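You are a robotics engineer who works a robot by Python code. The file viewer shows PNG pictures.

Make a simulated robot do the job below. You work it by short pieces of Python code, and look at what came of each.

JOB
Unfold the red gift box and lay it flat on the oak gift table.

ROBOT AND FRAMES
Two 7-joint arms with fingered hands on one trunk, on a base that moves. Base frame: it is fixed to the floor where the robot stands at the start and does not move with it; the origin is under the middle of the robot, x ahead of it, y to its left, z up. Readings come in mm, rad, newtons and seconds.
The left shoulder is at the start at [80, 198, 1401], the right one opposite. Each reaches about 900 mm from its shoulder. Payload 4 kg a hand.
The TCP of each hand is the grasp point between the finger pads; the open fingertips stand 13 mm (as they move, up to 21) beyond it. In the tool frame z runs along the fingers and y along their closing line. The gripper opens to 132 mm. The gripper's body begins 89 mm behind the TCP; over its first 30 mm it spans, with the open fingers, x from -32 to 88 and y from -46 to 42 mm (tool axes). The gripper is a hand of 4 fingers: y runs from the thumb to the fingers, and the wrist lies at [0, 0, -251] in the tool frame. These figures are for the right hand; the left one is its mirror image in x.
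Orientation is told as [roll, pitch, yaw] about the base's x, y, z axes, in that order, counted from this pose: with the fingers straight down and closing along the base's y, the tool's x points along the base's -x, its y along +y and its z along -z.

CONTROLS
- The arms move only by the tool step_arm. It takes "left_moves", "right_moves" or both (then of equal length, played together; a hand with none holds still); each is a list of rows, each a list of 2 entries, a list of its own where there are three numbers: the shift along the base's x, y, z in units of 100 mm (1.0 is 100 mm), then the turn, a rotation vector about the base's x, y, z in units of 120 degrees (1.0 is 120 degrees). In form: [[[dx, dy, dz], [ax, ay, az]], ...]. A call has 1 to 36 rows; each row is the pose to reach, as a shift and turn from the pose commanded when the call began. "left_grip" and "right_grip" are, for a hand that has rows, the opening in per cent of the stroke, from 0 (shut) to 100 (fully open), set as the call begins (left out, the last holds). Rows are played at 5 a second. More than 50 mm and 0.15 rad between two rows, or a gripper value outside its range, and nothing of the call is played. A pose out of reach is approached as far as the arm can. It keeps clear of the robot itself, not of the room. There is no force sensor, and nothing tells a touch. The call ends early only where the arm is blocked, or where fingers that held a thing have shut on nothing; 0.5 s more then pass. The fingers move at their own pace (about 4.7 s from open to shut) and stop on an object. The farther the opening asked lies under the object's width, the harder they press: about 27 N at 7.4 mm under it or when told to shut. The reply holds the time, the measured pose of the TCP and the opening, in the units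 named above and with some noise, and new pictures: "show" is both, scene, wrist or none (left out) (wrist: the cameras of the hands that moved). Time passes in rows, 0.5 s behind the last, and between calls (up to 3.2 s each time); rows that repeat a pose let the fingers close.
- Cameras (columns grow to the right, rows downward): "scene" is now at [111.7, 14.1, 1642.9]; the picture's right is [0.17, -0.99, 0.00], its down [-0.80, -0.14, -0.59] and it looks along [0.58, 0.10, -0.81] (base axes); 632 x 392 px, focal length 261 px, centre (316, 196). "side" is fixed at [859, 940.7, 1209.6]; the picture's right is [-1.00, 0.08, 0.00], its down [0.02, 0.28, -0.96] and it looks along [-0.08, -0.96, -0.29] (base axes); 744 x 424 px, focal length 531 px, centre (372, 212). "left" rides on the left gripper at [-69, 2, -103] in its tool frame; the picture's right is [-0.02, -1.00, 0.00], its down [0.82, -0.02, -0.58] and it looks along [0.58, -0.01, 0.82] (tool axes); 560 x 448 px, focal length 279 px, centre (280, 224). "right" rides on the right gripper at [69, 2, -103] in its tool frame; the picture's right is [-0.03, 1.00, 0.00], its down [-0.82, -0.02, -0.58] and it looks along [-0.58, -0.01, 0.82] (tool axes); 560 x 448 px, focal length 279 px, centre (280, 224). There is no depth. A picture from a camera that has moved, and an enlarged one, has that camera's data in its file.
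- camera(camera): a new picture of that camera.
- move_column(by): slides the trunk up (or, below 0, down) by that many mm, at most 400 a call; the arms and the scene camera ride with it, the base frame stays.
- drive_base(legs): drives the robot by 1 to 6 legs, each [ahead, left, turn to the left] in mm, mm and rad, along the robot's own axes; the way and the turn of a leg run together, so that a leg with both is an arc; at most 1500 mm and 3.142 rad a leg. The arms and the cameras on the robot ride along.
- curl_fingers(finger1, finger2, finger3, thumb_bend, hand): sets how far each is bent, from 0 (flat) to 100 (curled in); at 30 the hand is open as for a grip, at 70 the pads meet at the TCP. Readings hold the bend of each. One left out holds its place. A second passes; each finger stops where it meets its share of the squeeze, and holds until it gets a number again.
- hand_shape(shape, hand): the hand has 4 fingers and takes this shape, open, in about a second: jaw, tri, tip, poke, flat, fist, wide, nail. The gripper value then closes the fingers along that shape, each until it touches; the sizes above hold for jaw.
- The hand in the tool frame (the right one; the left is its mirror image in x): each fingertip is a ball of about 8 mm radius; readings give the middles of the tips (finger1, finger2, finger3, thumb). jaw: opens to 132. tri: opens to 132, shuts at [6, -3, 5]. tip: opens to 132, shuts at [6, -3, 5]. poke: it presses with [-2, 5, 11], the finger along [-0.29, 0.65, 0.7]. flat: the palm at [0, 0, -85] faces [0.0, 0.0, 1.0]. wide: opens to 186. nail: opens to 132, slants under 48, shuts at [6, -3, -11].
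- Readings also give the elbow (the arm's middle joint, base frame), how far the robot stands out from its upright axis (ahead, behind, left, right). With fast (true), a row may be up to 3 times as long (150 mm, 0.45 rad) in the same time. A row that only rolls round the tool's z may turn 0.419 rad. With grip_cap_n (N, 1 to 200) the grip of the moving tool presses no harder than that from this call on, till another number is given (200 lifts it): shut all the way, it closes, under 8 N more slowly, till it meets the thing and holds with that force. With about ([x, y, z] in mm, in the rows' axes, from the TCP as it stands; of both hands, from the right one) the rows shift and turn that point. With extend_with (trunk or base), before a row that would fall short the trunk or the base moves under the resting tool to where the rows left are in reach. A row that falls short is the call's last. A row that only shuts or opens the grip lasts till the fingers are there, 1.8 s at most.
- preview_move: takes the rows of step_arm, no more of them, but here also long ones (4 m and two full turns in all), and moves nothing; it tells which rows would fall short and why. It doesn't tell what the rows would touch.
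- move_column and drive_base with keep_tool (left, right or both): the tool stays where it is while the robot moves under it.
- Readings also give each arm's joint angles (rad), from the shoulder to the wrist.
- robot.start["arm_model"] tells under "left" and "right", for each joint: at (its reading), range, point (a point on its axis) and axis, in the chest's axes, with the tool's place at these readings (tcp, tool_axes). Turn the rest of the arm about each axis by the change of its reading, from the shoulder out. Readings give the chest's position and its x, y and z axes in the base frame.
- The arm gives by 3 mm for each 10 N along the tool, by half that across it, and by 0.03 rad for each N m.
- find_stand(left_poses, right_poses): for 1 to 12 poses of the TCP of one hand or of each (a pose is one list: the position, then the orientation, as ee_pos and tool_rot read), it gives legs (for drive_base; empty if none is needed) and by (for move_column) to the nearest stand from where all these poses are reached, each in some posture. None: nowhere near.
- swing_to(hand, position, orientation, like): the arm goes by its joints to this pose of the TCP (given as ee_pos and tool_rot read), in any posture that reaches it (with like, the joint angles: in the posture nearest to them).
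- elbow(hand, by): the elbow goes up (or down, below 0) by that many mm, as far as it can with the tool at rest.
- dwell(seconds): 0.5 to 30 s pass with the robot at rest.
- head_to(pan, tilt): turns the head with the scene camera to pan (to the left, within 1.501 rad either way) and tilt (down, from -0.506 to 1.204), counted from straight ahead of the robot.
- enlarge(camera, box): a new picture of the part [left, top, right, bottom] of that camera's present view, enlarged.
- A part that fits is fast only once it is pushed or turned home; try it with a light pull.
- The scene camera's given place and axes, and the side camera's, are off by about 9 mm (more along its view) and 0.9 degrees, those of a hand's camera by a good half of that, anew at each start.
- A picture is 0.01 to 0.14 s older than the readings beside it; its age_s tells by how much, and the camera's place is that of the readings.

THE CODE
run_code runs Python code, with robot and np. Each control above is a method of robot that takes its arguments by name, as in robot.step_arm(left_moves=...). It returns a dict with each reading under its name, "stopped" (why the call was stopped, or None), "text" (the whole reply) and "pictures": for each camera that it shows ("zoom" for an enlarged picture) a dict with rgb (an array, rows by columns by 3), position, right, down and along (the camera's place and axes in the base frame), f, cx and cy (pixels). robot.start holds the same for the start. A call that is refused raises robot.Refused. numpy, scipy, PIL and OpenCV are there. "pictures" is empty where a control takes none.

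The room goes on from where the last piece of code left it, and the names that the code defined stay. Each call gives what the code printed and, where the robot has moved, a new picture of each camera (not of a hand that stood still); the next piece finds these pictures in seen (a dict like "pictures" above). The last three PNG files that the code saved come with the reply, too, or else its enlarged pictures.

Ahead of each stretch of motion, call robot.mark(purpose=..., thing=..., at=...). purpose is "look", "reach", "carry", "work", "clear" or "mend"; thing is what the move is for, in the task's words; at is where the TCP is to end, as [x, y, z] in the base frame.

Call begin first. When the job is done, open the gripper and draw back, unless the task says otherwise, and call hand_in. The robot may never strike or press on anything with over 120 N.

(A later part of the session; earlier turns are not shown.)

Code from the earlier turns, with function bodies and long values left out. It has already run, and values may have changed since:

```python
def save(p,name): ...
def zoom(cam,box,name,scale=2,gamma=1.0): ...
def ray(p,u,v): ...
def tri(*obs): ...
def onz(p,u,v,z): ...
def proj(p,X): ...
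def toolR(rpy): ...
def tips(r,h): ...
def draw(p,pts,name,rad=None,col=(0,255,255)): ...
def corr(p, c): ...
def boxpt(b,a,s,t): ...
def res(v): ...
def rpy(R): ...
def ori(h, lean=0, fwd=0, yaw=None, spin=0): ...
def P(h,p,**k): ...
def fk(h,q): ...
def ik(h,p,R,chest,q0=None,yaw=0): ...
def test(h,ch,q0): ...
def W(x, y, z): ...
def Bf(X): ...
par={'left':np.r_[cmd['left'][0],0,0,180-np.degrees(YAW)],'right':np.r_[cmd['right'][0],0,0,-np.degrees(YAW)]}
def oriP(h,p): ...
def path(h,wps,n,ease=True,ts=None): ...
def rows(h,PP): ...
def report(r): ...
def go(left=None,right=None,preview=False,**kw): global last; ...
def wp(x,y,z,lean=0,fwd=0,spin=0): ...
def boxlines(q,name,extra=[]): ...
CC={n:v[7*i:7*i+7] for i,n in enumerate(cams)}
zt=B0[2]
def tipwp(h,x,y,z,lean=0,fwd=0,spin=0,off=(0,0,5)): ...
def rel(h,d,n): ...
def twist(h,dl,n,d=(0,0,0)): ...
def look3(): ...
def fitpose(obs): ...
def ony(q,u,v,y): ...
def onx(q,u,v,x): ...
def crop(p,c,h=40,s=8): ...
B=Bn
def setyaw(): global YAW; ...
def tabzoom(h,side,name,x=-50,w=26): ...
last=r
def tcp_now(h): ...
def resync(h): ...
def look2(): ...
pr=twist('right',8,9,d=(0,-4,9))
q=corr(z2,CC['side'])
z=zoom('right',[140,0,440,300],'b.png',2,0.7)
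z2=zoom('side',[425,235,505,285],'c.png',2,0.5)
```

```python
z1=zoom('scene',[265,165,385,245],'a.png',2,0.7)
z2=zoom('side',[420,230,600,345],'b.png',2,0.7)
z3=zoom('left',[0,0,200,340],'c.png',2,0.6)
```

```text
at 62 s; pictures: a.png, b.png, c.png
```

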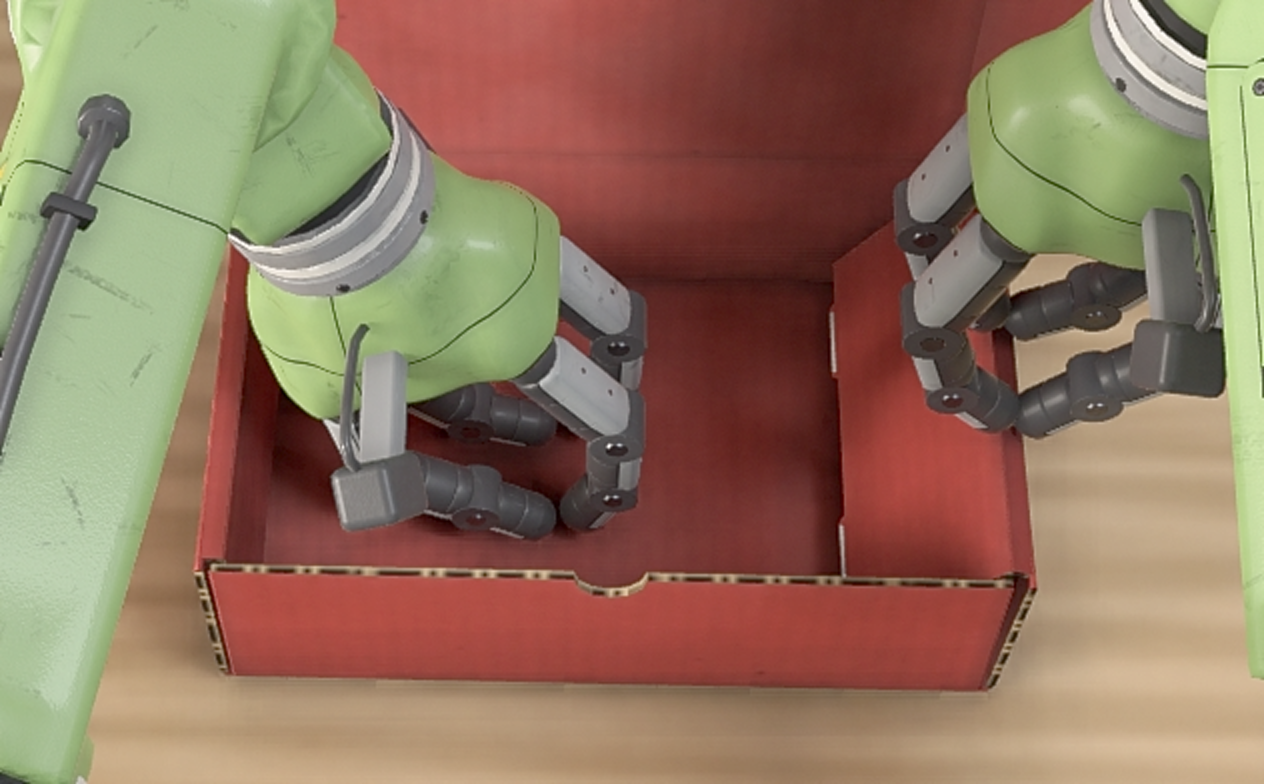

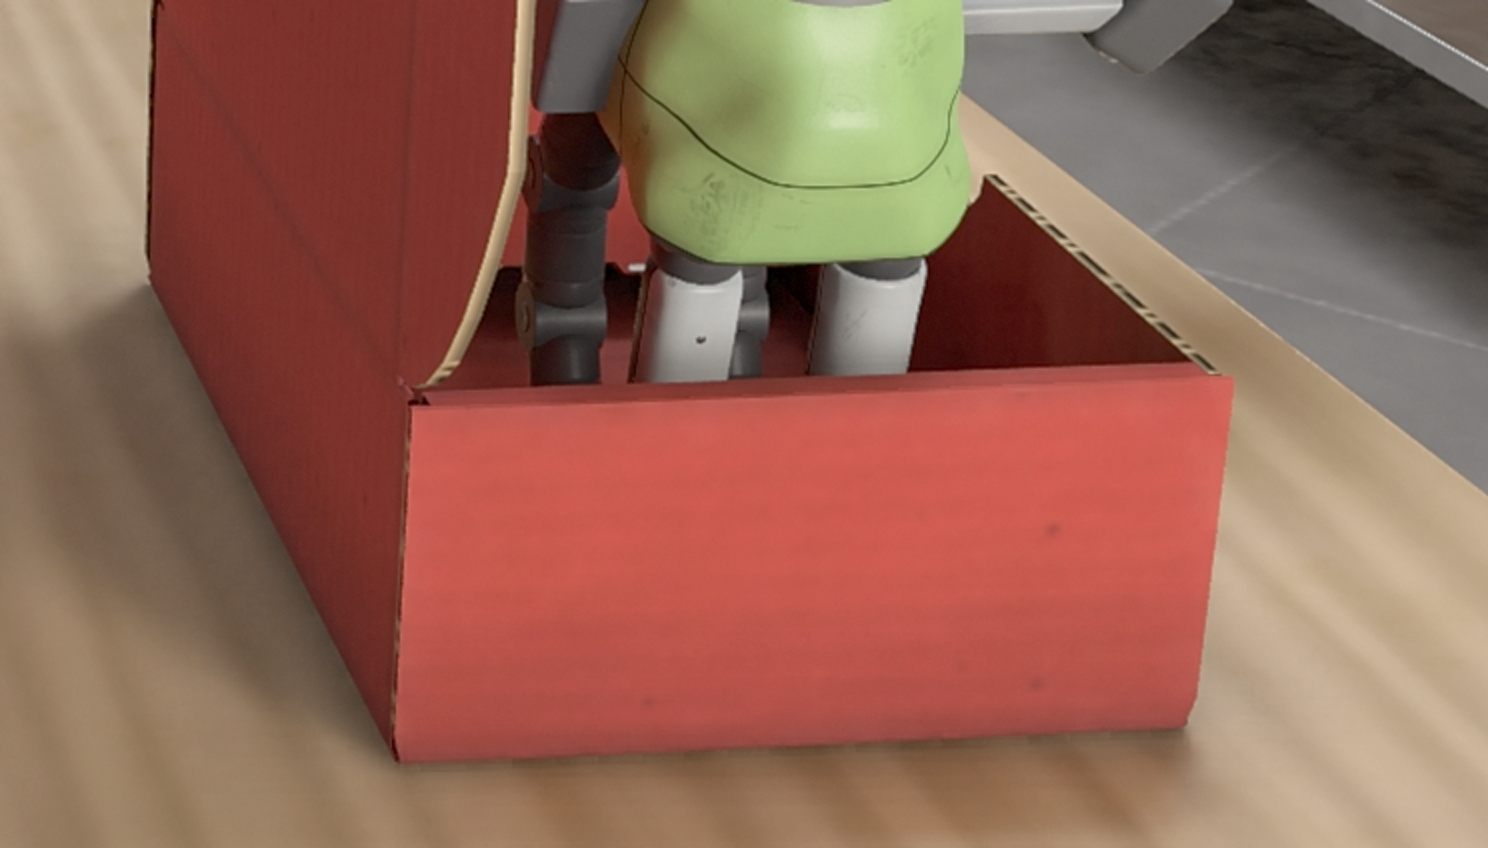

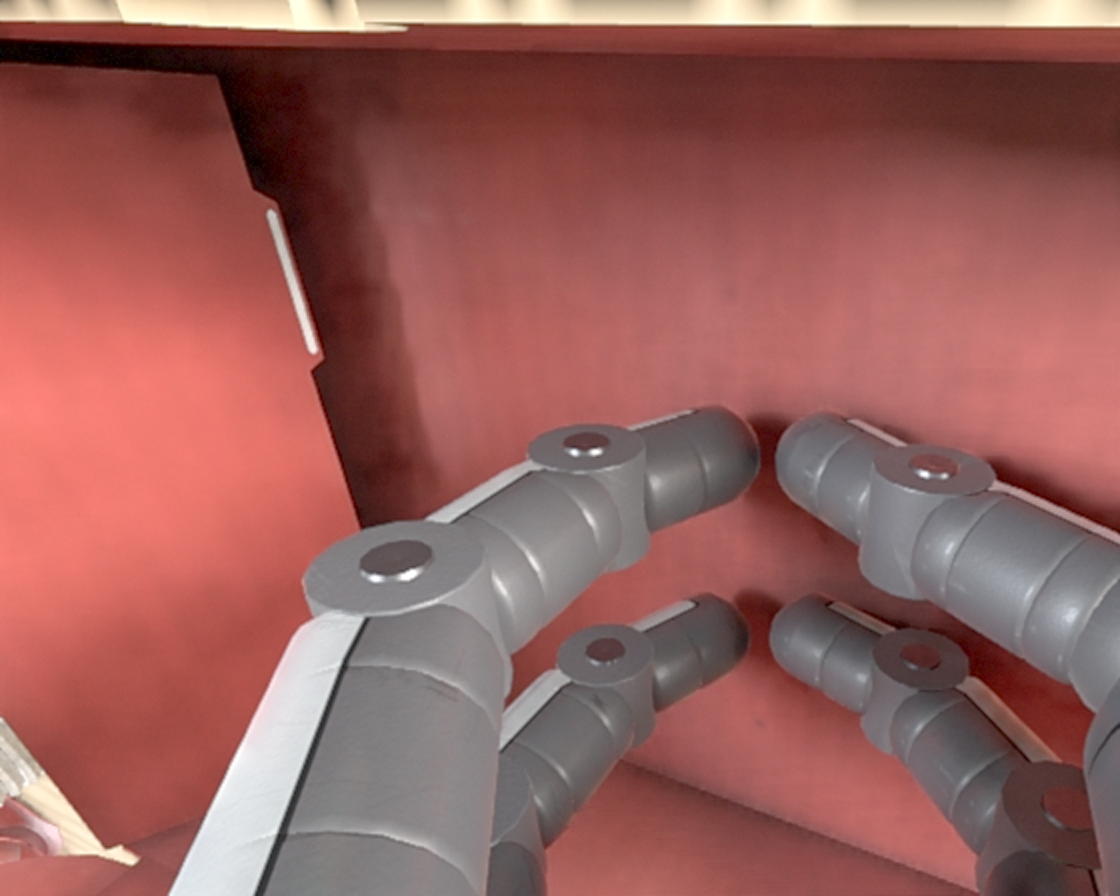

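```python
b=fitpose([('scene',z1,(-80,124.5,74),(194,571)),('scene',z1,(-80,124,0),(220,675)),('scene',z1,(-80,-124,0),(995,692)),('side',z2,(80,124.5,74),(410,407)),('side',z2,(-80,124.5,74),(1233,378)),('side',z2,(80,124.5,0),(397,764)),('side',z2,(80,-124.5,0),(148,281))])
B[[0,1,3]]=b; setyaw()
print('free edge',Bf(tri((corr(z3,CC['left']),217,75),(corr(z,CC['right']),752,56))[0]))
q=corr(z,CC['right']); print('rim',Bf(onz(q,578,28,zt+77.5)),Bf(onz(q,577,430,zt+77.5)),'hinge1',Bf(onz(q,521,28,zt+73.5)))
print(Bf(tips(last,'right')),Bf(par['right'][:3]),Bf(np.array(last['right_ee_pos'])))
```

```text
pose [589.7 138.1] 0.28751288513100365 res [ 0.3 -0.5  1.2  0.1 -1.6 -0.2  0.8  0.6  0.   0.2 -0.2 -0.3  0.1 -1.2]
free edge [-71.8 -76.8  18.3]
rim [ -74.7 -120.2   77.5] [ -30.2 -120.    77.5] hinge1 [ -75.  -125.8   73.5]
[[ -21.3 -118.5   85.1]
 [  14.3 -118.5   83.8]
 [  14.9 -131.9   79.8]
 [ -21.7 -132.1   80.5]] [  -3.9 -121.7   83.9] [  -3.3 -124.6   86.2]
at 62 s; pictures: none, as the robot has not moved
```

```python
pr=path('right',[wp(-3,-124,85,10),wp(-3,-127,80.5,10),wp(-3,-140,80,10),wp(-3,-155,79,10)],11,ts=[.25,.45,.75,1])
pl=rel('left',[0,0,4],11)
robot.mark(purpose='work',thing='red gift box, right side wall',at=pr[-1,:3].round().tolist())
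r=go(pl,pr,right_grip=14,grip_cap_n=200)
z1=zoom('scene',[265,165,385,245],'a.png',2,0.7)
z=zoom('right',[160,0,520,300],'b.png',2,0.7)
z3=zoom('left',[0,0,200,340],'c.png',2,0.6)
```

```text
stopped: None t 65.6
left box [-7.1 19.4 17.1] err [ 0.1 -1.1  8.6] roterr(deg) [-0.7  0.1  0.2] open 1.4 bend [69.0, 69.0, 69.0, 70.0]
   tips [[-24.8, 8.9, 15.8], [11.0, 9.3, 16.2], [11.2, 26.2, 8.3], [-26.3, 25.5, 8.5]]
right box [  -3.4 -152.5   81.1] err [-0.4  2.5  2.1] roterr(deg) [0.5 0.1 0.1] open 18.9 bend [63.0, 63.0, 64.0, 64.0]
   tips [[-21.2, -133.0, 78.9], [15.2, -132.6, 78.5], [14.1, -167.9, 72.5], [-21.0, -167.7, 73.1]]
at 66 s; pictures: scene, right, side, a.png, b.png, c.png
```

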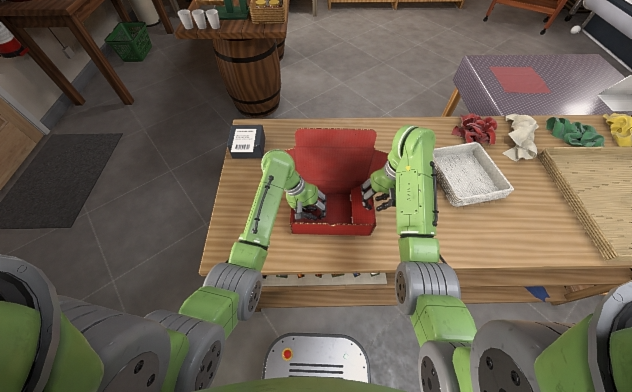

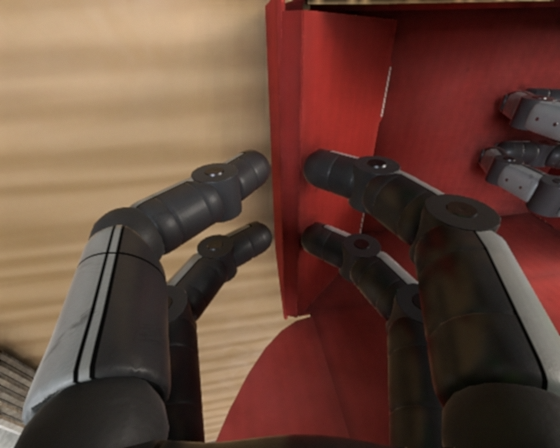

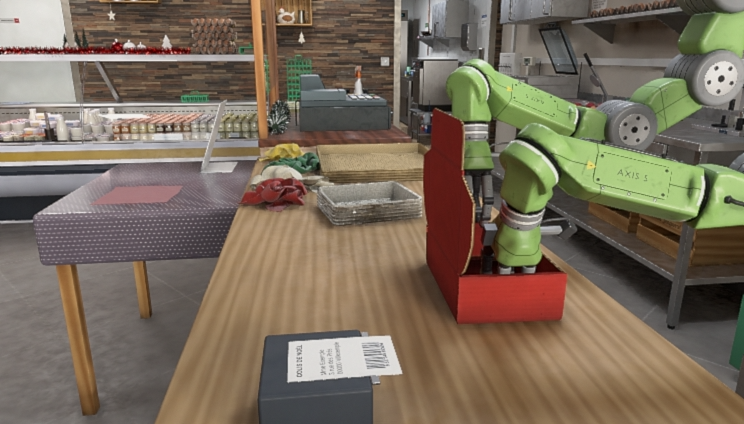

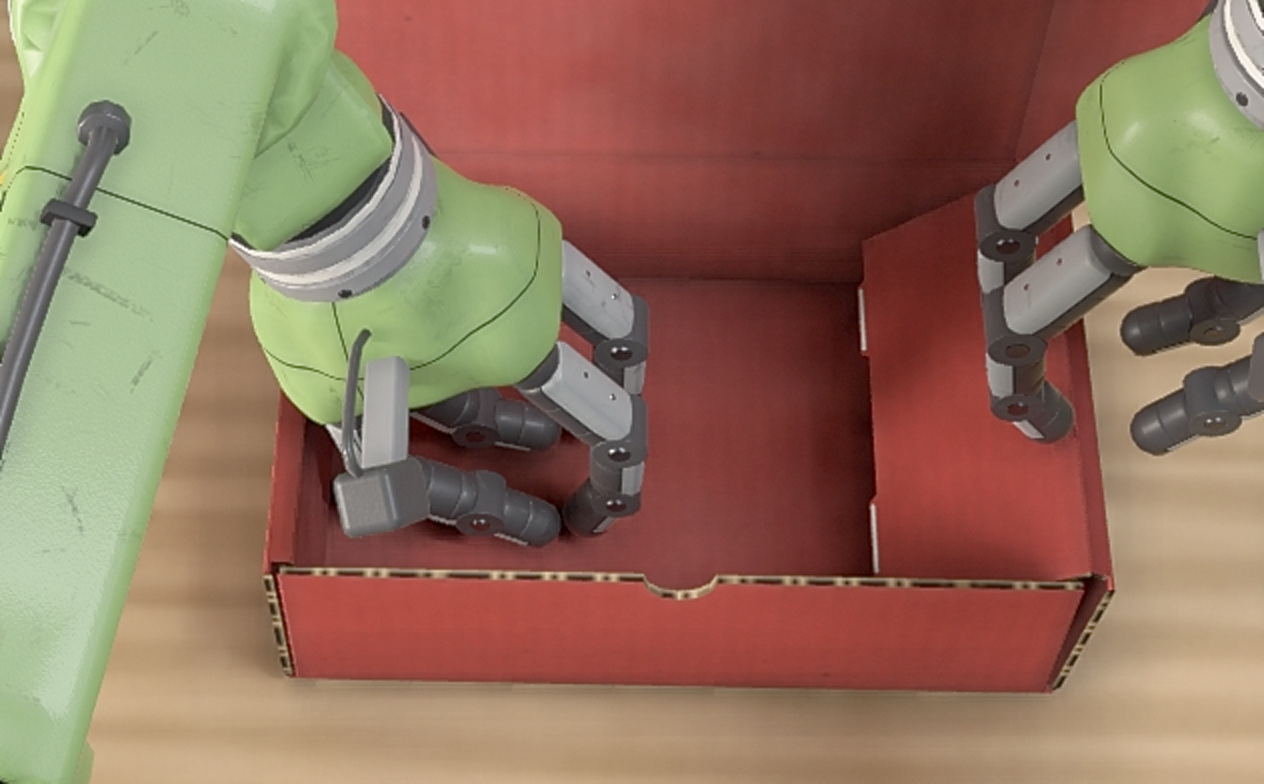

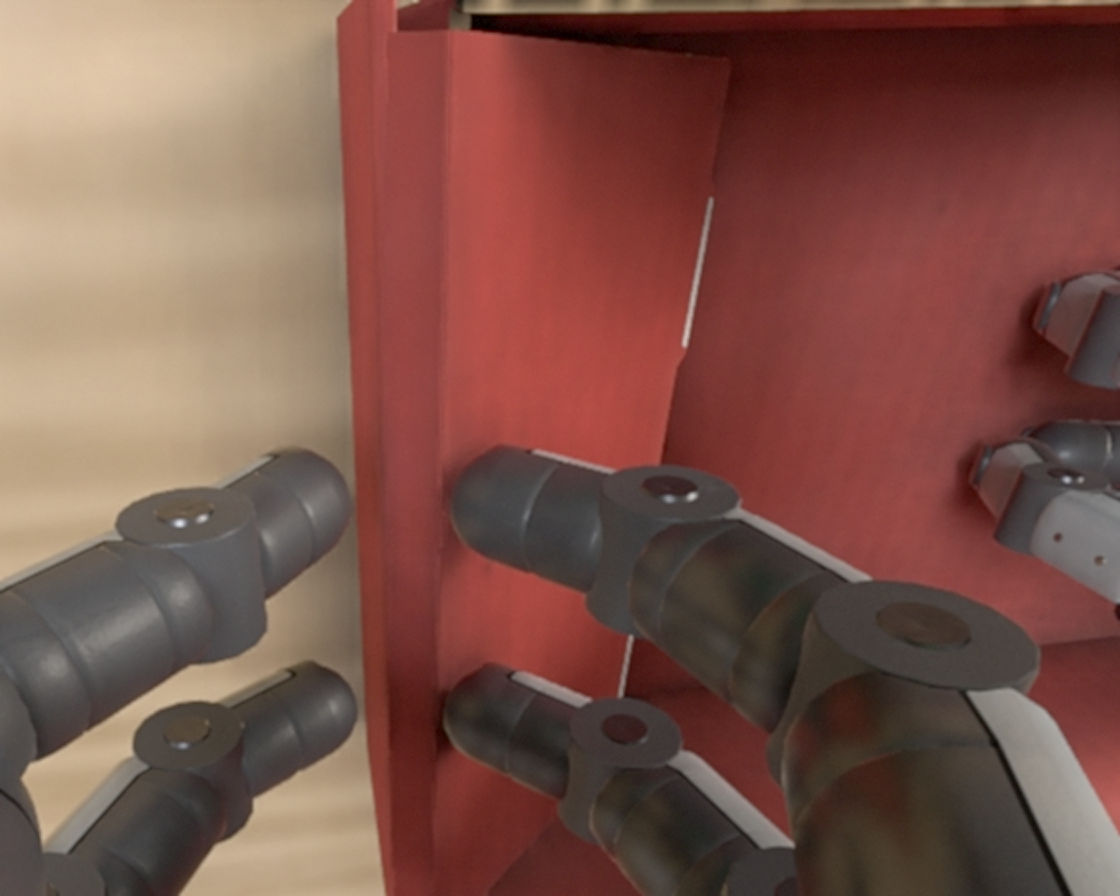

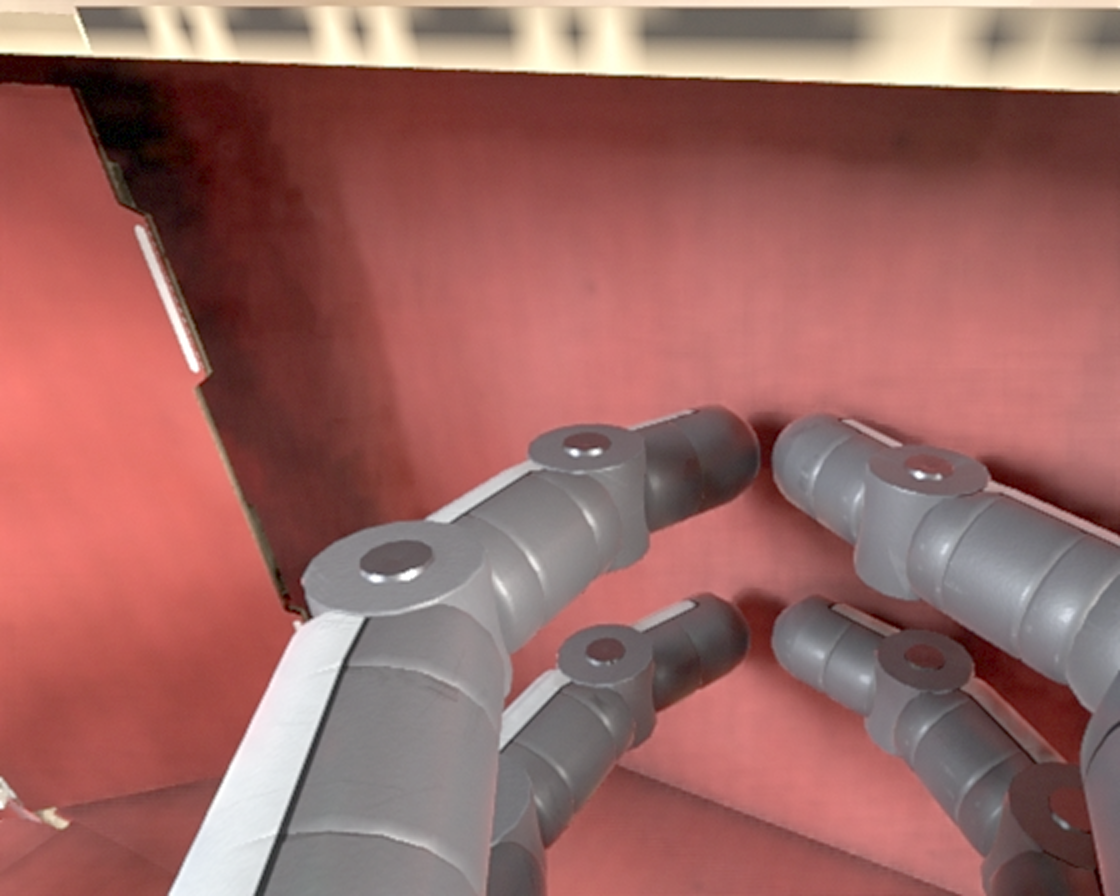

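```python
b=fitpose([('scene',z1,(-80,124.5,74),(264,574)),('scene',z1,(-80,124,0),(282,677)),('scene',z1,(-80,-123.5,0),(1057,693)),('right',z,(-77.5,-120.5,74),(465,13))])
B[[0,1,3]]=b; setyaw()
print('free edge',Bf(tri((corr(z3,CC['left']),73,87),(corr(z,CC['right']),730,58))[0]))
q=corr(z,CC['right']); rim=Bf(onz(q,444,430,zt+77)); print('rim',rim,'hinge1',Bf(onz(q,390,32,zt+73.5)),'cmd',Bf(par['right'][:3]),Bf(par['left'][:3]))
y=rim[1]
pr=path('right',[wp(-3,y-15,83,10),wp(-3,y-21,80.5,10),wp(-3,y-30,78,10)],8,ts=[.35,.65,1])
robot.mark(purpose='work',thing='red gift box, right side wall',at=pr[-1,:3].round().tolist())
r=go(None,pr)
z1=zoom('scene',[275,165,395,245],'a.png',2,0.7)
z=zoom('right',[160,0,520,300],'b.png',2,0.7)
z3=zoom('left',[0,0,200,340],'c.png',2,0.6)
```

```text
pose [589.6 117.1] 0.42246347880701357 res [ 1.3 -0.2  3.1  0.6  0.2  0.2  4.7  0.3]
free edge [-72.3 -71.2  31.9]
rim [ -33.6 -127.5   77. ] hinge1 [ -76.3 -133.4   73.5] cmd [  -3.1 -134.    79. ] [-6.8 41.5  8.5]
stopped: None t 68.2
left box [-6.8 40.2 16.8] err [ 0.1 -1.3  8.3] roterr(deg) [-0.   0.   0.3] open 2.0 bend [69.0, 69.0, 69.0, 71.0]
   tips [[-24.4, 29.7, 15.4], [11.4, 30.1, 15.8], [11.6, 47.0, 8.1], [-25.9, 46.4, 8.2]]
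right box [  -2.9 -150.7   84.2] err [0.1 6.8 6.2] roterr(deg) [1.1 0.  0.1] open 20.4 bend [60.0, 60.0, 64.0, 64.0]
   tips [[-20.9, -127.2, 82.0], [15.3, -126.8, 82.8], [14.6, -166.0, 75.5], [-20.5, -165.9, 76.1]]
at 69 s; pictures: scene, right, side, a.png, b.png, c.png
```

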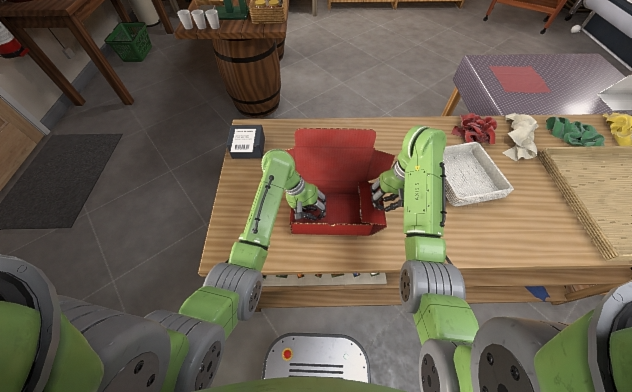

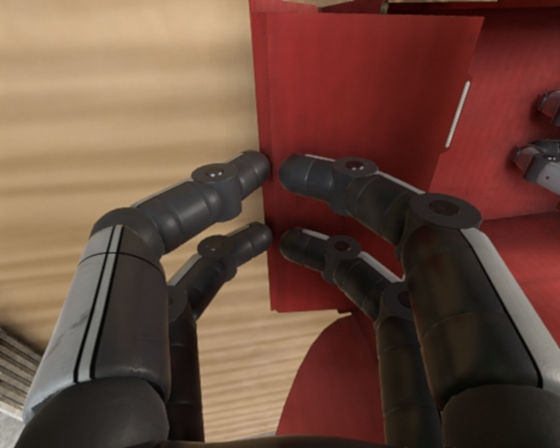

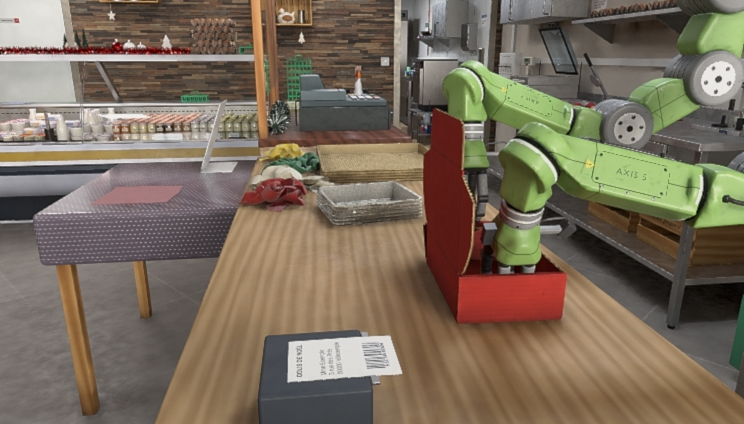

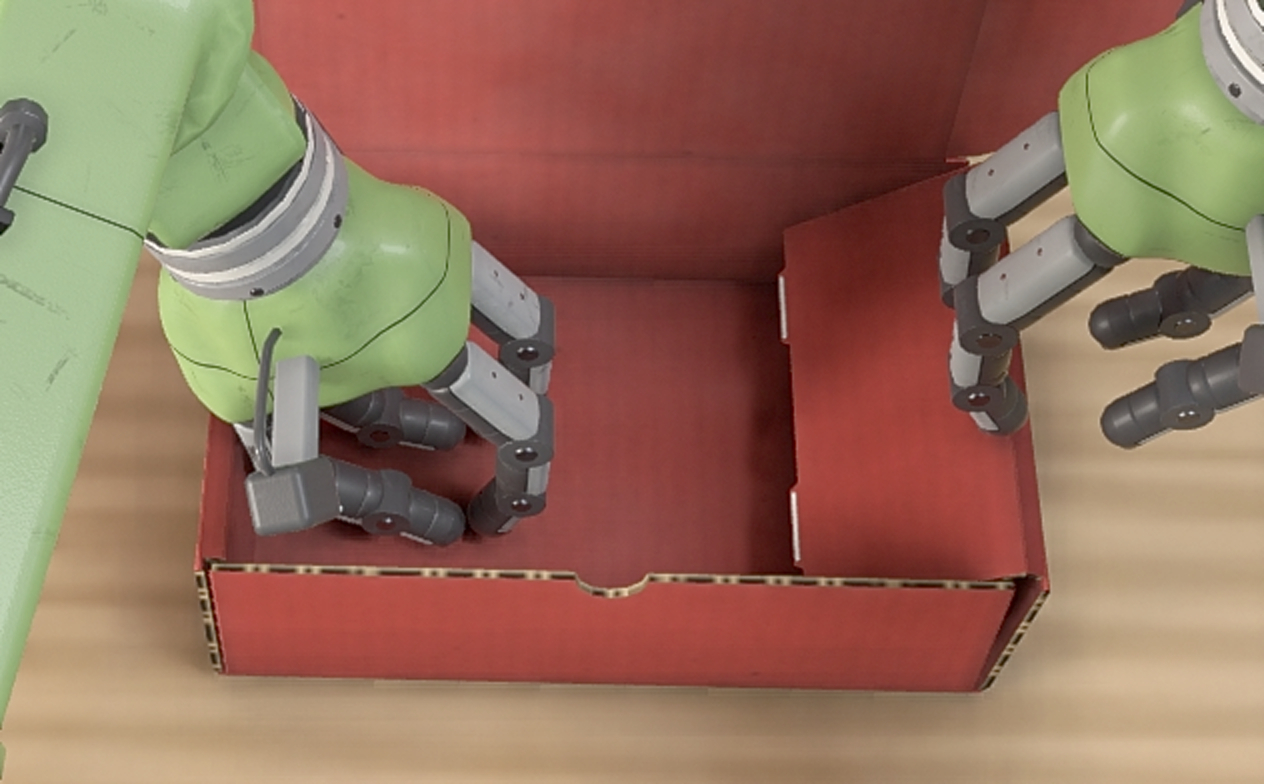

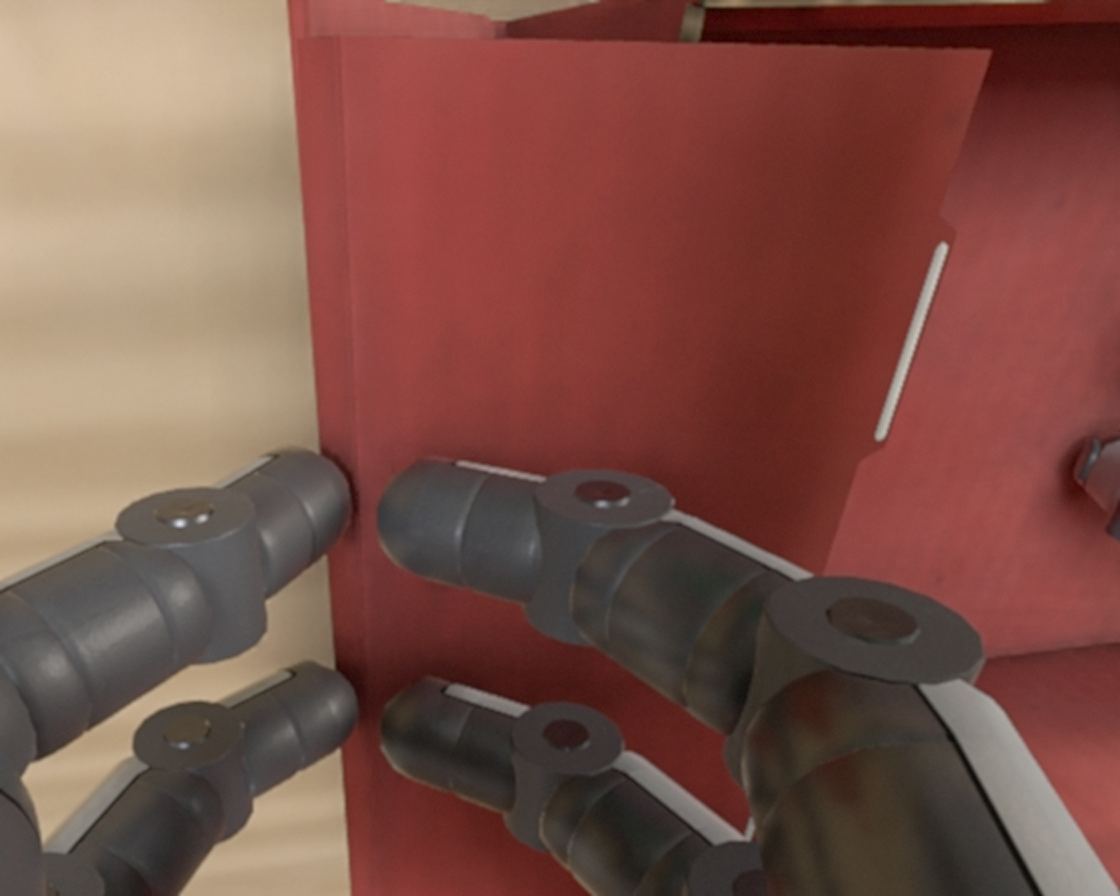

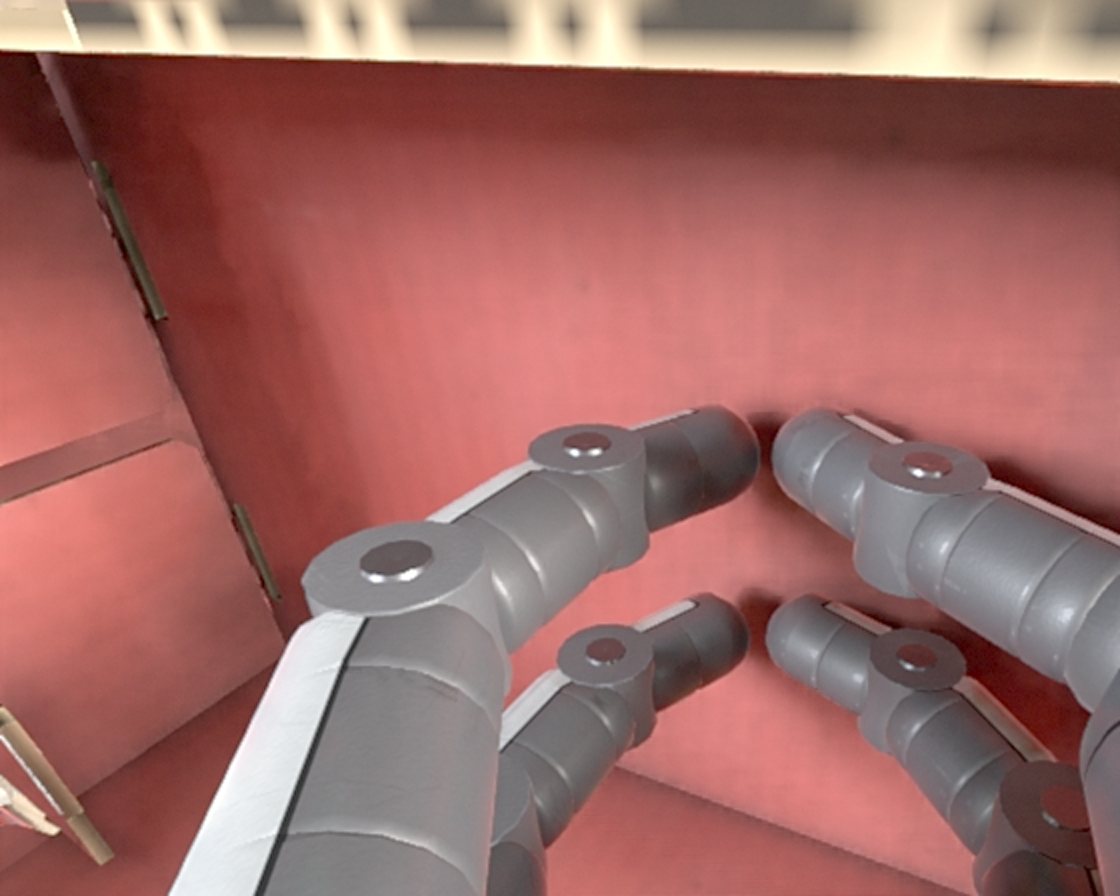

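```python
z1=zoom('scene',[275,165,405,245],'a.png',2,0.7)
q=corr(z,CC['right']); print('edge',Bf(onz(q,990,50,zt+76)),Bf(onz(q,862,460,zt+76)),'rim',Bf(onz(q,342,40,zt+71)),Bf(onz(q,290,5,zt+66)))
print('edge back',onx(corr(z3,CC['left']),100,862,76))
z2=zoom('side',[420,190,600,325],'b.png',2,0.6)
```

```text
edge [-72.4 -92.   76. ] [-23.9 -91.8  76. ] rim [ -75.  -165.4   71. ] [ -78.3 -170.2   66. ]
edge back [ 76.  -96.7  75.9]
at 69 s; pictures: a.png, b.png
```

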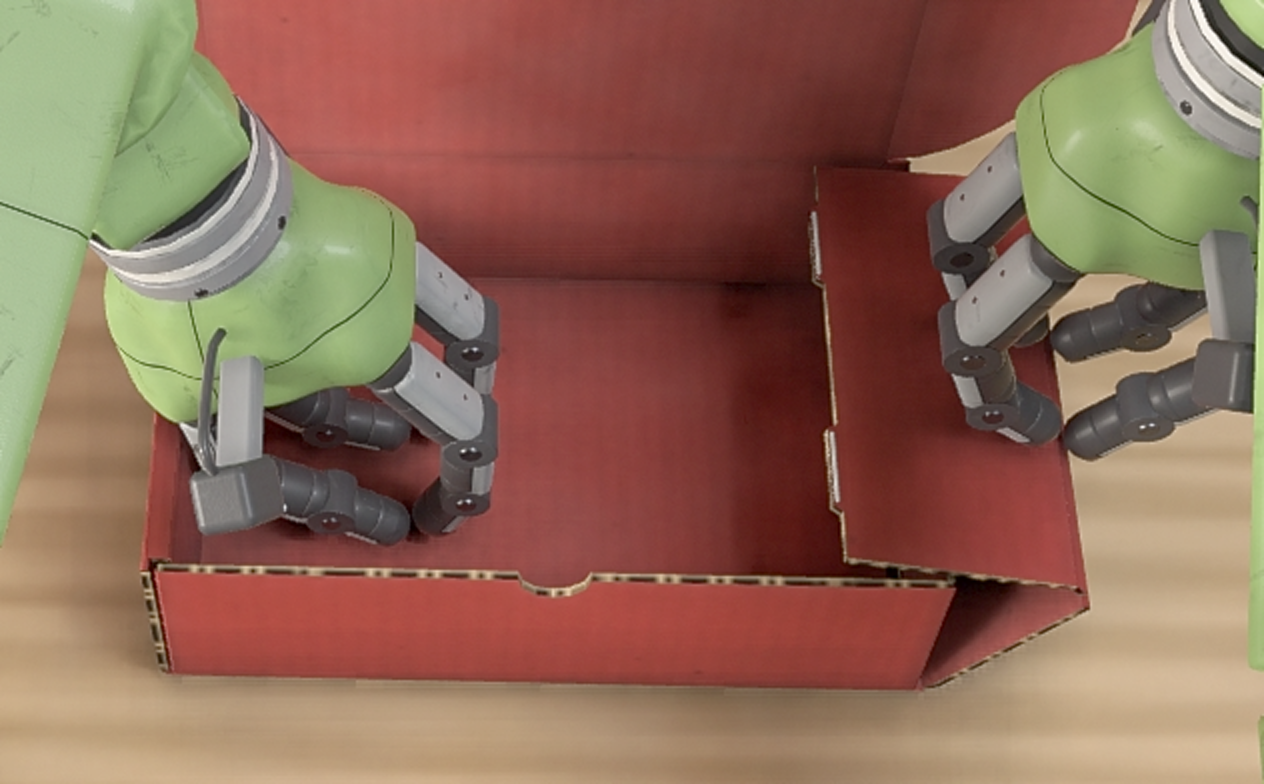

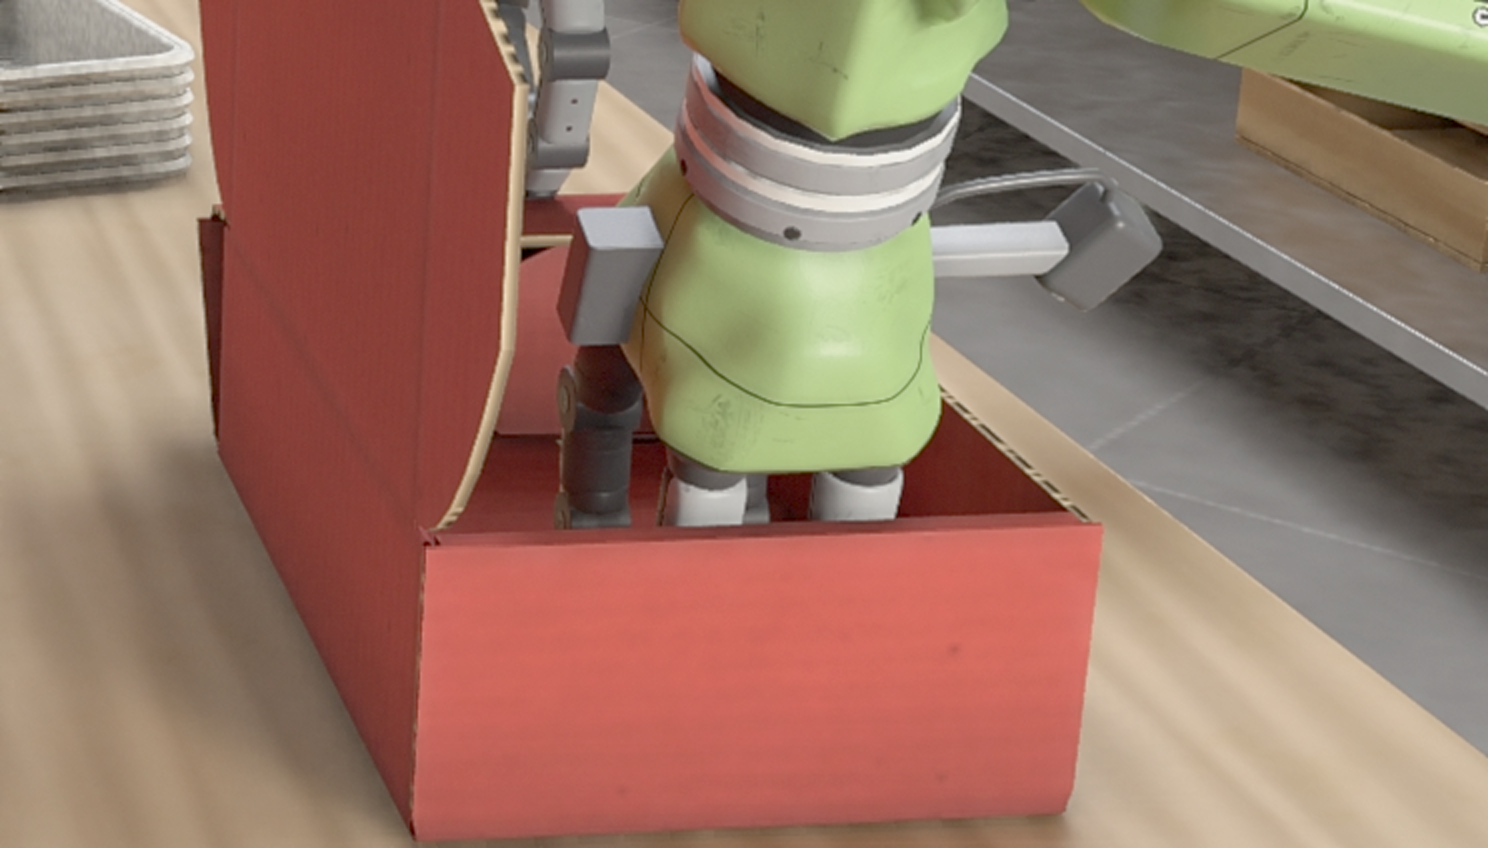

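```python
def inwp(h,x,y,z,lean,half=41,fwd=0): # inner fingertip pair's centre at box (x,y,z)
    return tipwp(h,x,y,z,lean,fwd,0,off=(0,half,5))
pr=path('right',[inwp('right',-3,-118,98,2),inwp('right',-3,-82,96,-16),inwp('right',-3,-74,76,-24),inwp('right',-3,-78,60,-25)],12,ts=[.25,.58,.82,1])
pl=rel('left',[0,-2,4],12)
go(pl,pr,preview=True)
robot.mark(purpose='reach',thing='red gift box, right inner wall',at=pr[-1,:3].round().tolist())
r=go(pl,pr,right_grip=50)
z3=zoom('left',[0,0,240,400],'c.png',2,0.6)
```

```text
every row is in reach
left fingertips at the last pose, as now bent (base frame): [[564.0, 144.0, 837.0], [600.0, 145.0, 837.0], [600.0, 161.0, 829.0], [563.0, 161.0, 830.0]]
right fingertips at the last pose, as now bent (base frame): [[569.0, 5.0, 902.0], [605.0, 6.0, 902.0], [605.0, -14.0, 906.0], [569.0, -14.0, 906.0]]
stopped: None t 71.8
left box [-7.7 38.9 18. ] err [-0.9 -0.6  5.5] roterr(deg) [-0.3  0.3  0.1] open 1.9 bend [69.0, 69.0, 69.0, 70.0]
   tips [[-25.4, 28.5, 16.7], [10.4, 28.7, 17.0], [9.9, 45.2, 9.9], [-26.3, 45.5, 8.2]]
right box [  -2.6 -112.7   80.4] err [ 0.4  0.3 -1.4] roterr(deg) [-0.1  0.2 -0.3] open 65.4 bend [50.0, 50.0, 50.0, 50.0]
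   tips [[-20.5, -77.7, 58.6], [15.9, -77.4, 58.5], [15.1, -152.7, 93.1], [-19.5, -151.7, 93.1]]
at 72 s; pictures: scene, right, side, c.png
```

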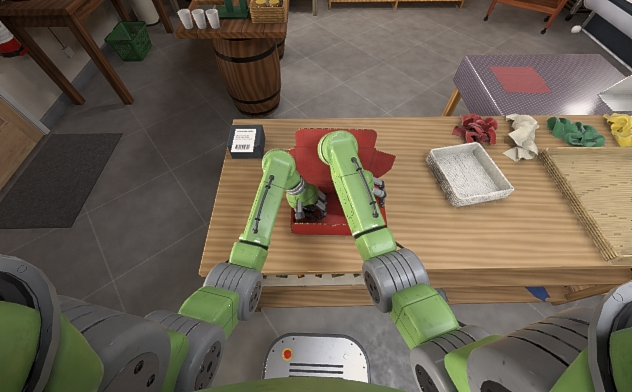

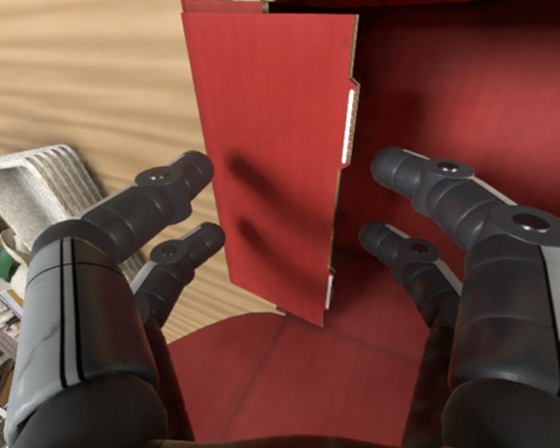

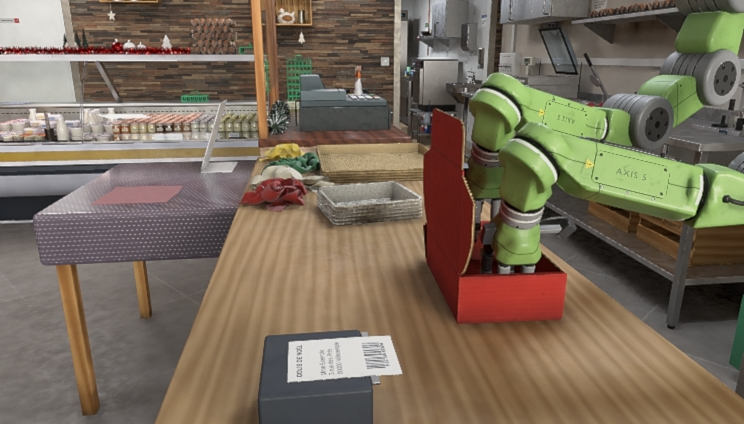

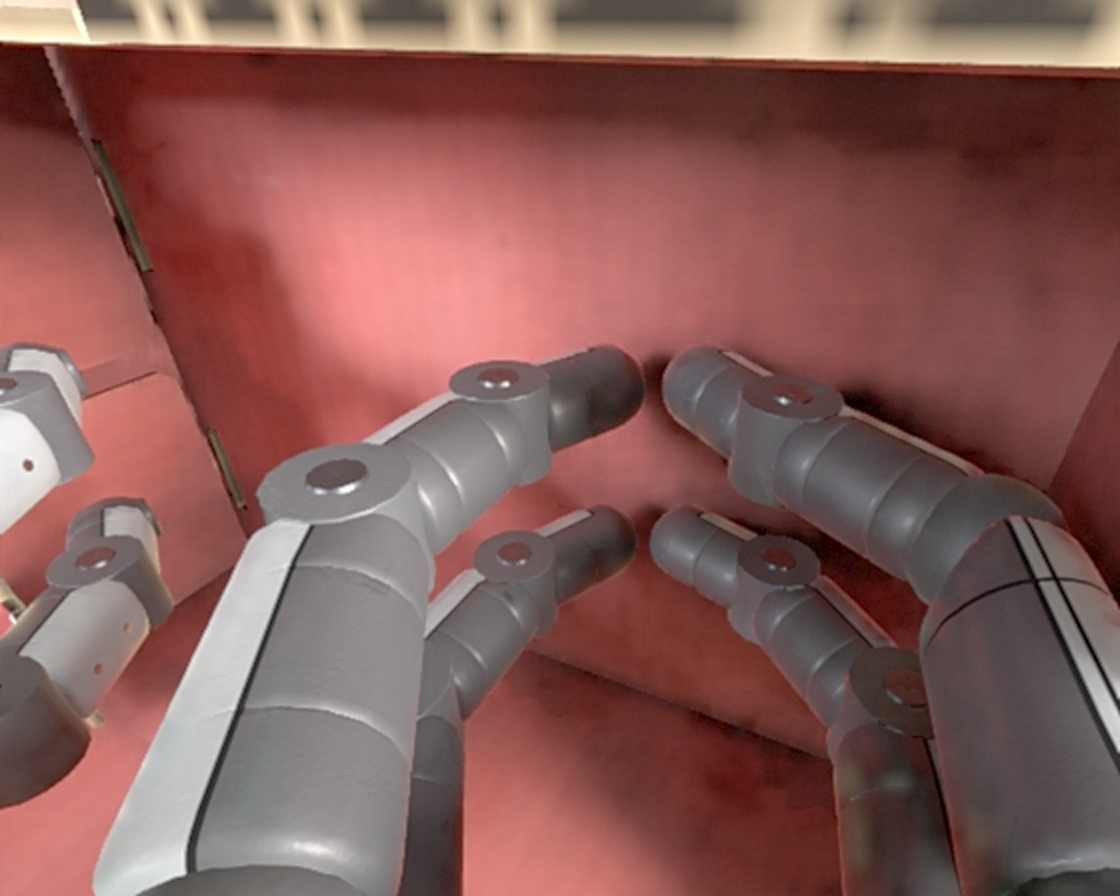

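```python
def sweep(h):
    s=1 if h=='left' else -1
    return [inwp(h,-1,s*y,z,l) for y,z,l in[(97,63,-25),(108,84,-23),(135,90,-20),(165,79,-17),(190,62,-14),(222,52,-11),(245,33,-8),(254,14,-6),(254,7.5,-6)]]
pr=path('right',sweep('right'),22,ts=np.cumsum([2.2,2.6,2.3,2.3,2.2,2.3,2.4,2.4,1.8])/20.5)
go(None,pr,preview=True)
robot.mark(purpose='work',thing='red gift box, right side wall',at=pr[-1,:3].round().tolist())
r=go(None,pr)
z1=zoom('scene',[275,165,445,255],'a.png',2,0.7)
```

```text
every row is in reach
right fingertips at the last pose, as now bent (base frame): [[572.0, -137.0, 828.0], [608.0, -137.0, 828.0], [609.0, -219.0, 837.0], [573.0, -219.0, 837.0]]
stopped: None t 76.4
left box [-7.7 36.8 18.9] err [-0.9 -2.7  6.4] roterr(deg) [-0.1  0.3 -0. ] open 2.2 bend [69.0, 69.0, 69.0, 69.0]
   tips [[-25.4, 26.4, 17.6], [10.4, 26.6, 17.9], [9.9, 43.2, 10.8], [-27.2, 43.5, 10.8]]
right box [  -0.4 -294.4   18.7] err [ 0.6 -0.2  2. ] roterr(deg) [ 0.1 -0.1 -0.1] open 65.1 bend [50.0, 51.0, 50.0, 50.0]
   tips [[-18.3, -254.3, 9.5], [18.0, -255.2, 9.8], [17.5, -336.3, 17.6], [-17.1, -335.4, 17.8]]
at 76 s; pictures: scene, right, side, a.png
```

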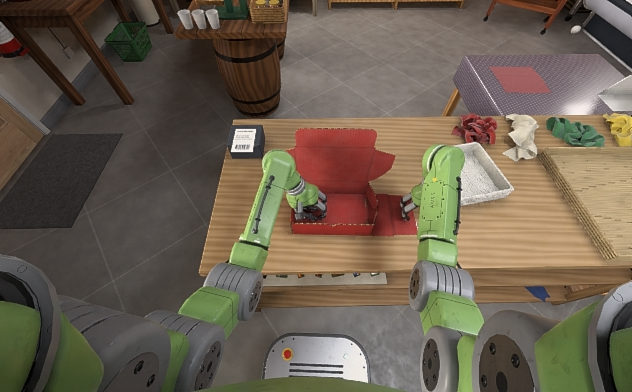

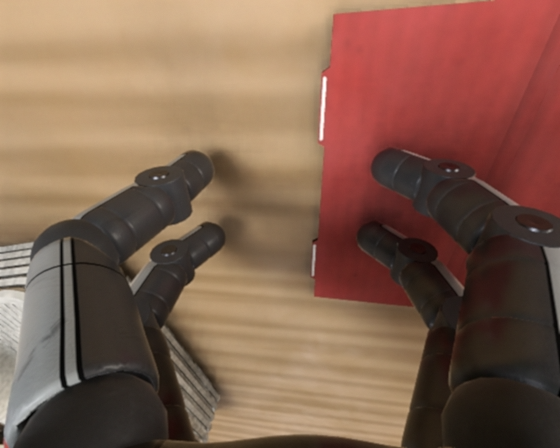

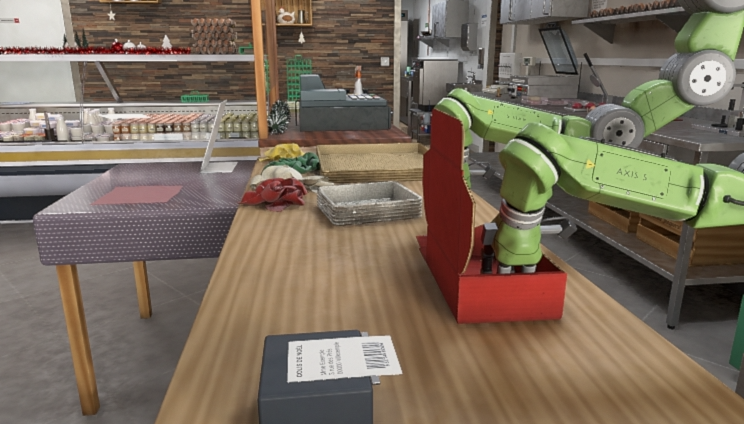

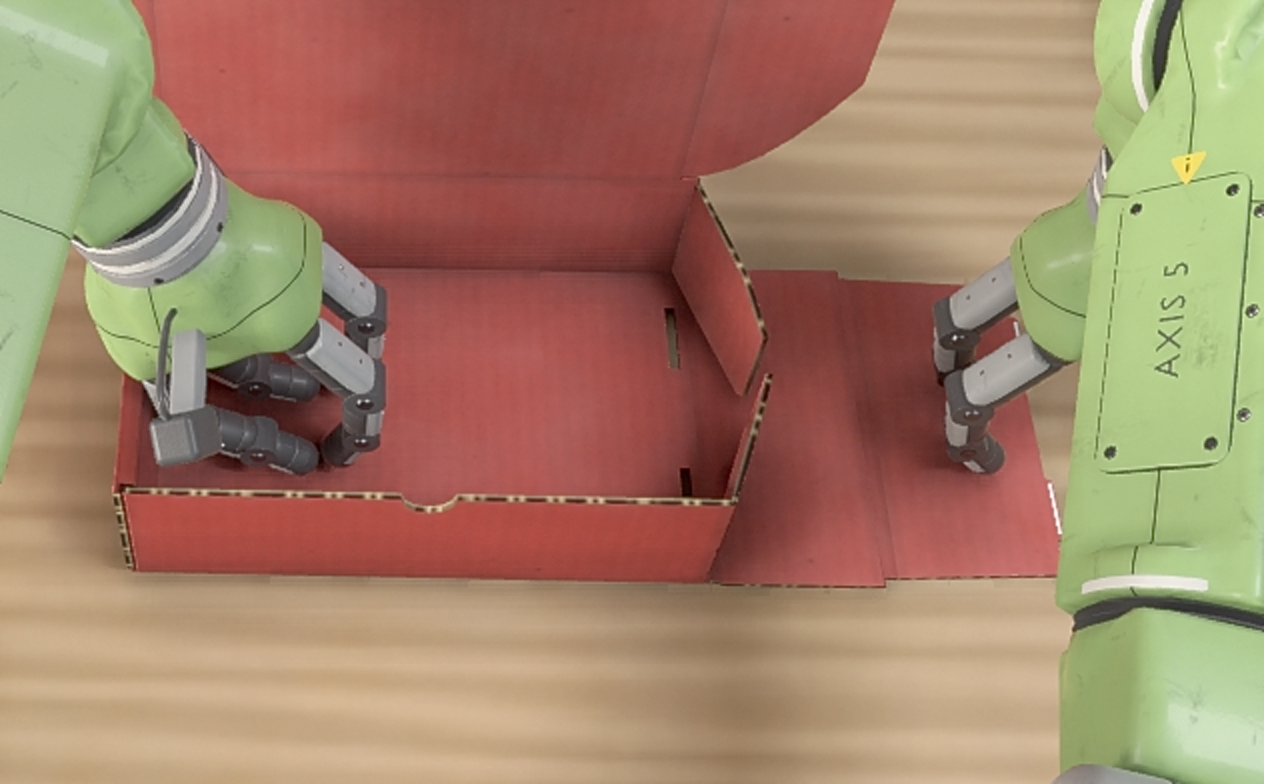

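```python
z2=zoom('side',[420,230,600,345],'b.png',2,0.7)
z3=zoom('left',[280,0,560,260],'c.png',2,0.6); boxlines(corr(z3,CC['left']),'c.png')
q=corr(z2,CC['side']); print([proj(q,W(*p)) for p in[(80,124.5,74),(-80,124.5,74),(80,124.5,0)]])
tgt=tipwp('left',-3,119.5,62.5,-29)
pl=path('left',[wp(-6,37,65,21),wp(-4,72,108,8),wp(-3,108,100,-20),wp(-3,109,88,-29)],20,ts=[.22,.48,.8,1])
pr=path('right',[wp(-1,-285,60,-4),wp(-3,-215,118,6),wp(-5,-85,122,20),wp(-6,-27,70,25),wp(-6,-22,24,25),wp(-6,-22,13,25)],20,ts=[.14,.33,.56,.76,.9,1])
go(pl,pr,preview=True)
```

```text
[array([389.5, 365.9]), array([1186.9,  335.9]), array([372. , 710.7])]
every row is in reach
left fingertips at the last pose, as now bent (base frame): [[567.0, 219.0, 905.0], [603.0, 219.0, 905.0], [603.0, 235.0, 914.0], [566.0, 234.0, 914.0]]
right fingertips at the last pose, as now bent (base frame): [[565.0, 134.0, 847.0], [601.0, 133.0, 846.0], [602.0, 60.0, 812.0], [566.0, 59.0, 812.0]]
at 76 s; pictures: scene, side, b.png, c.png
```

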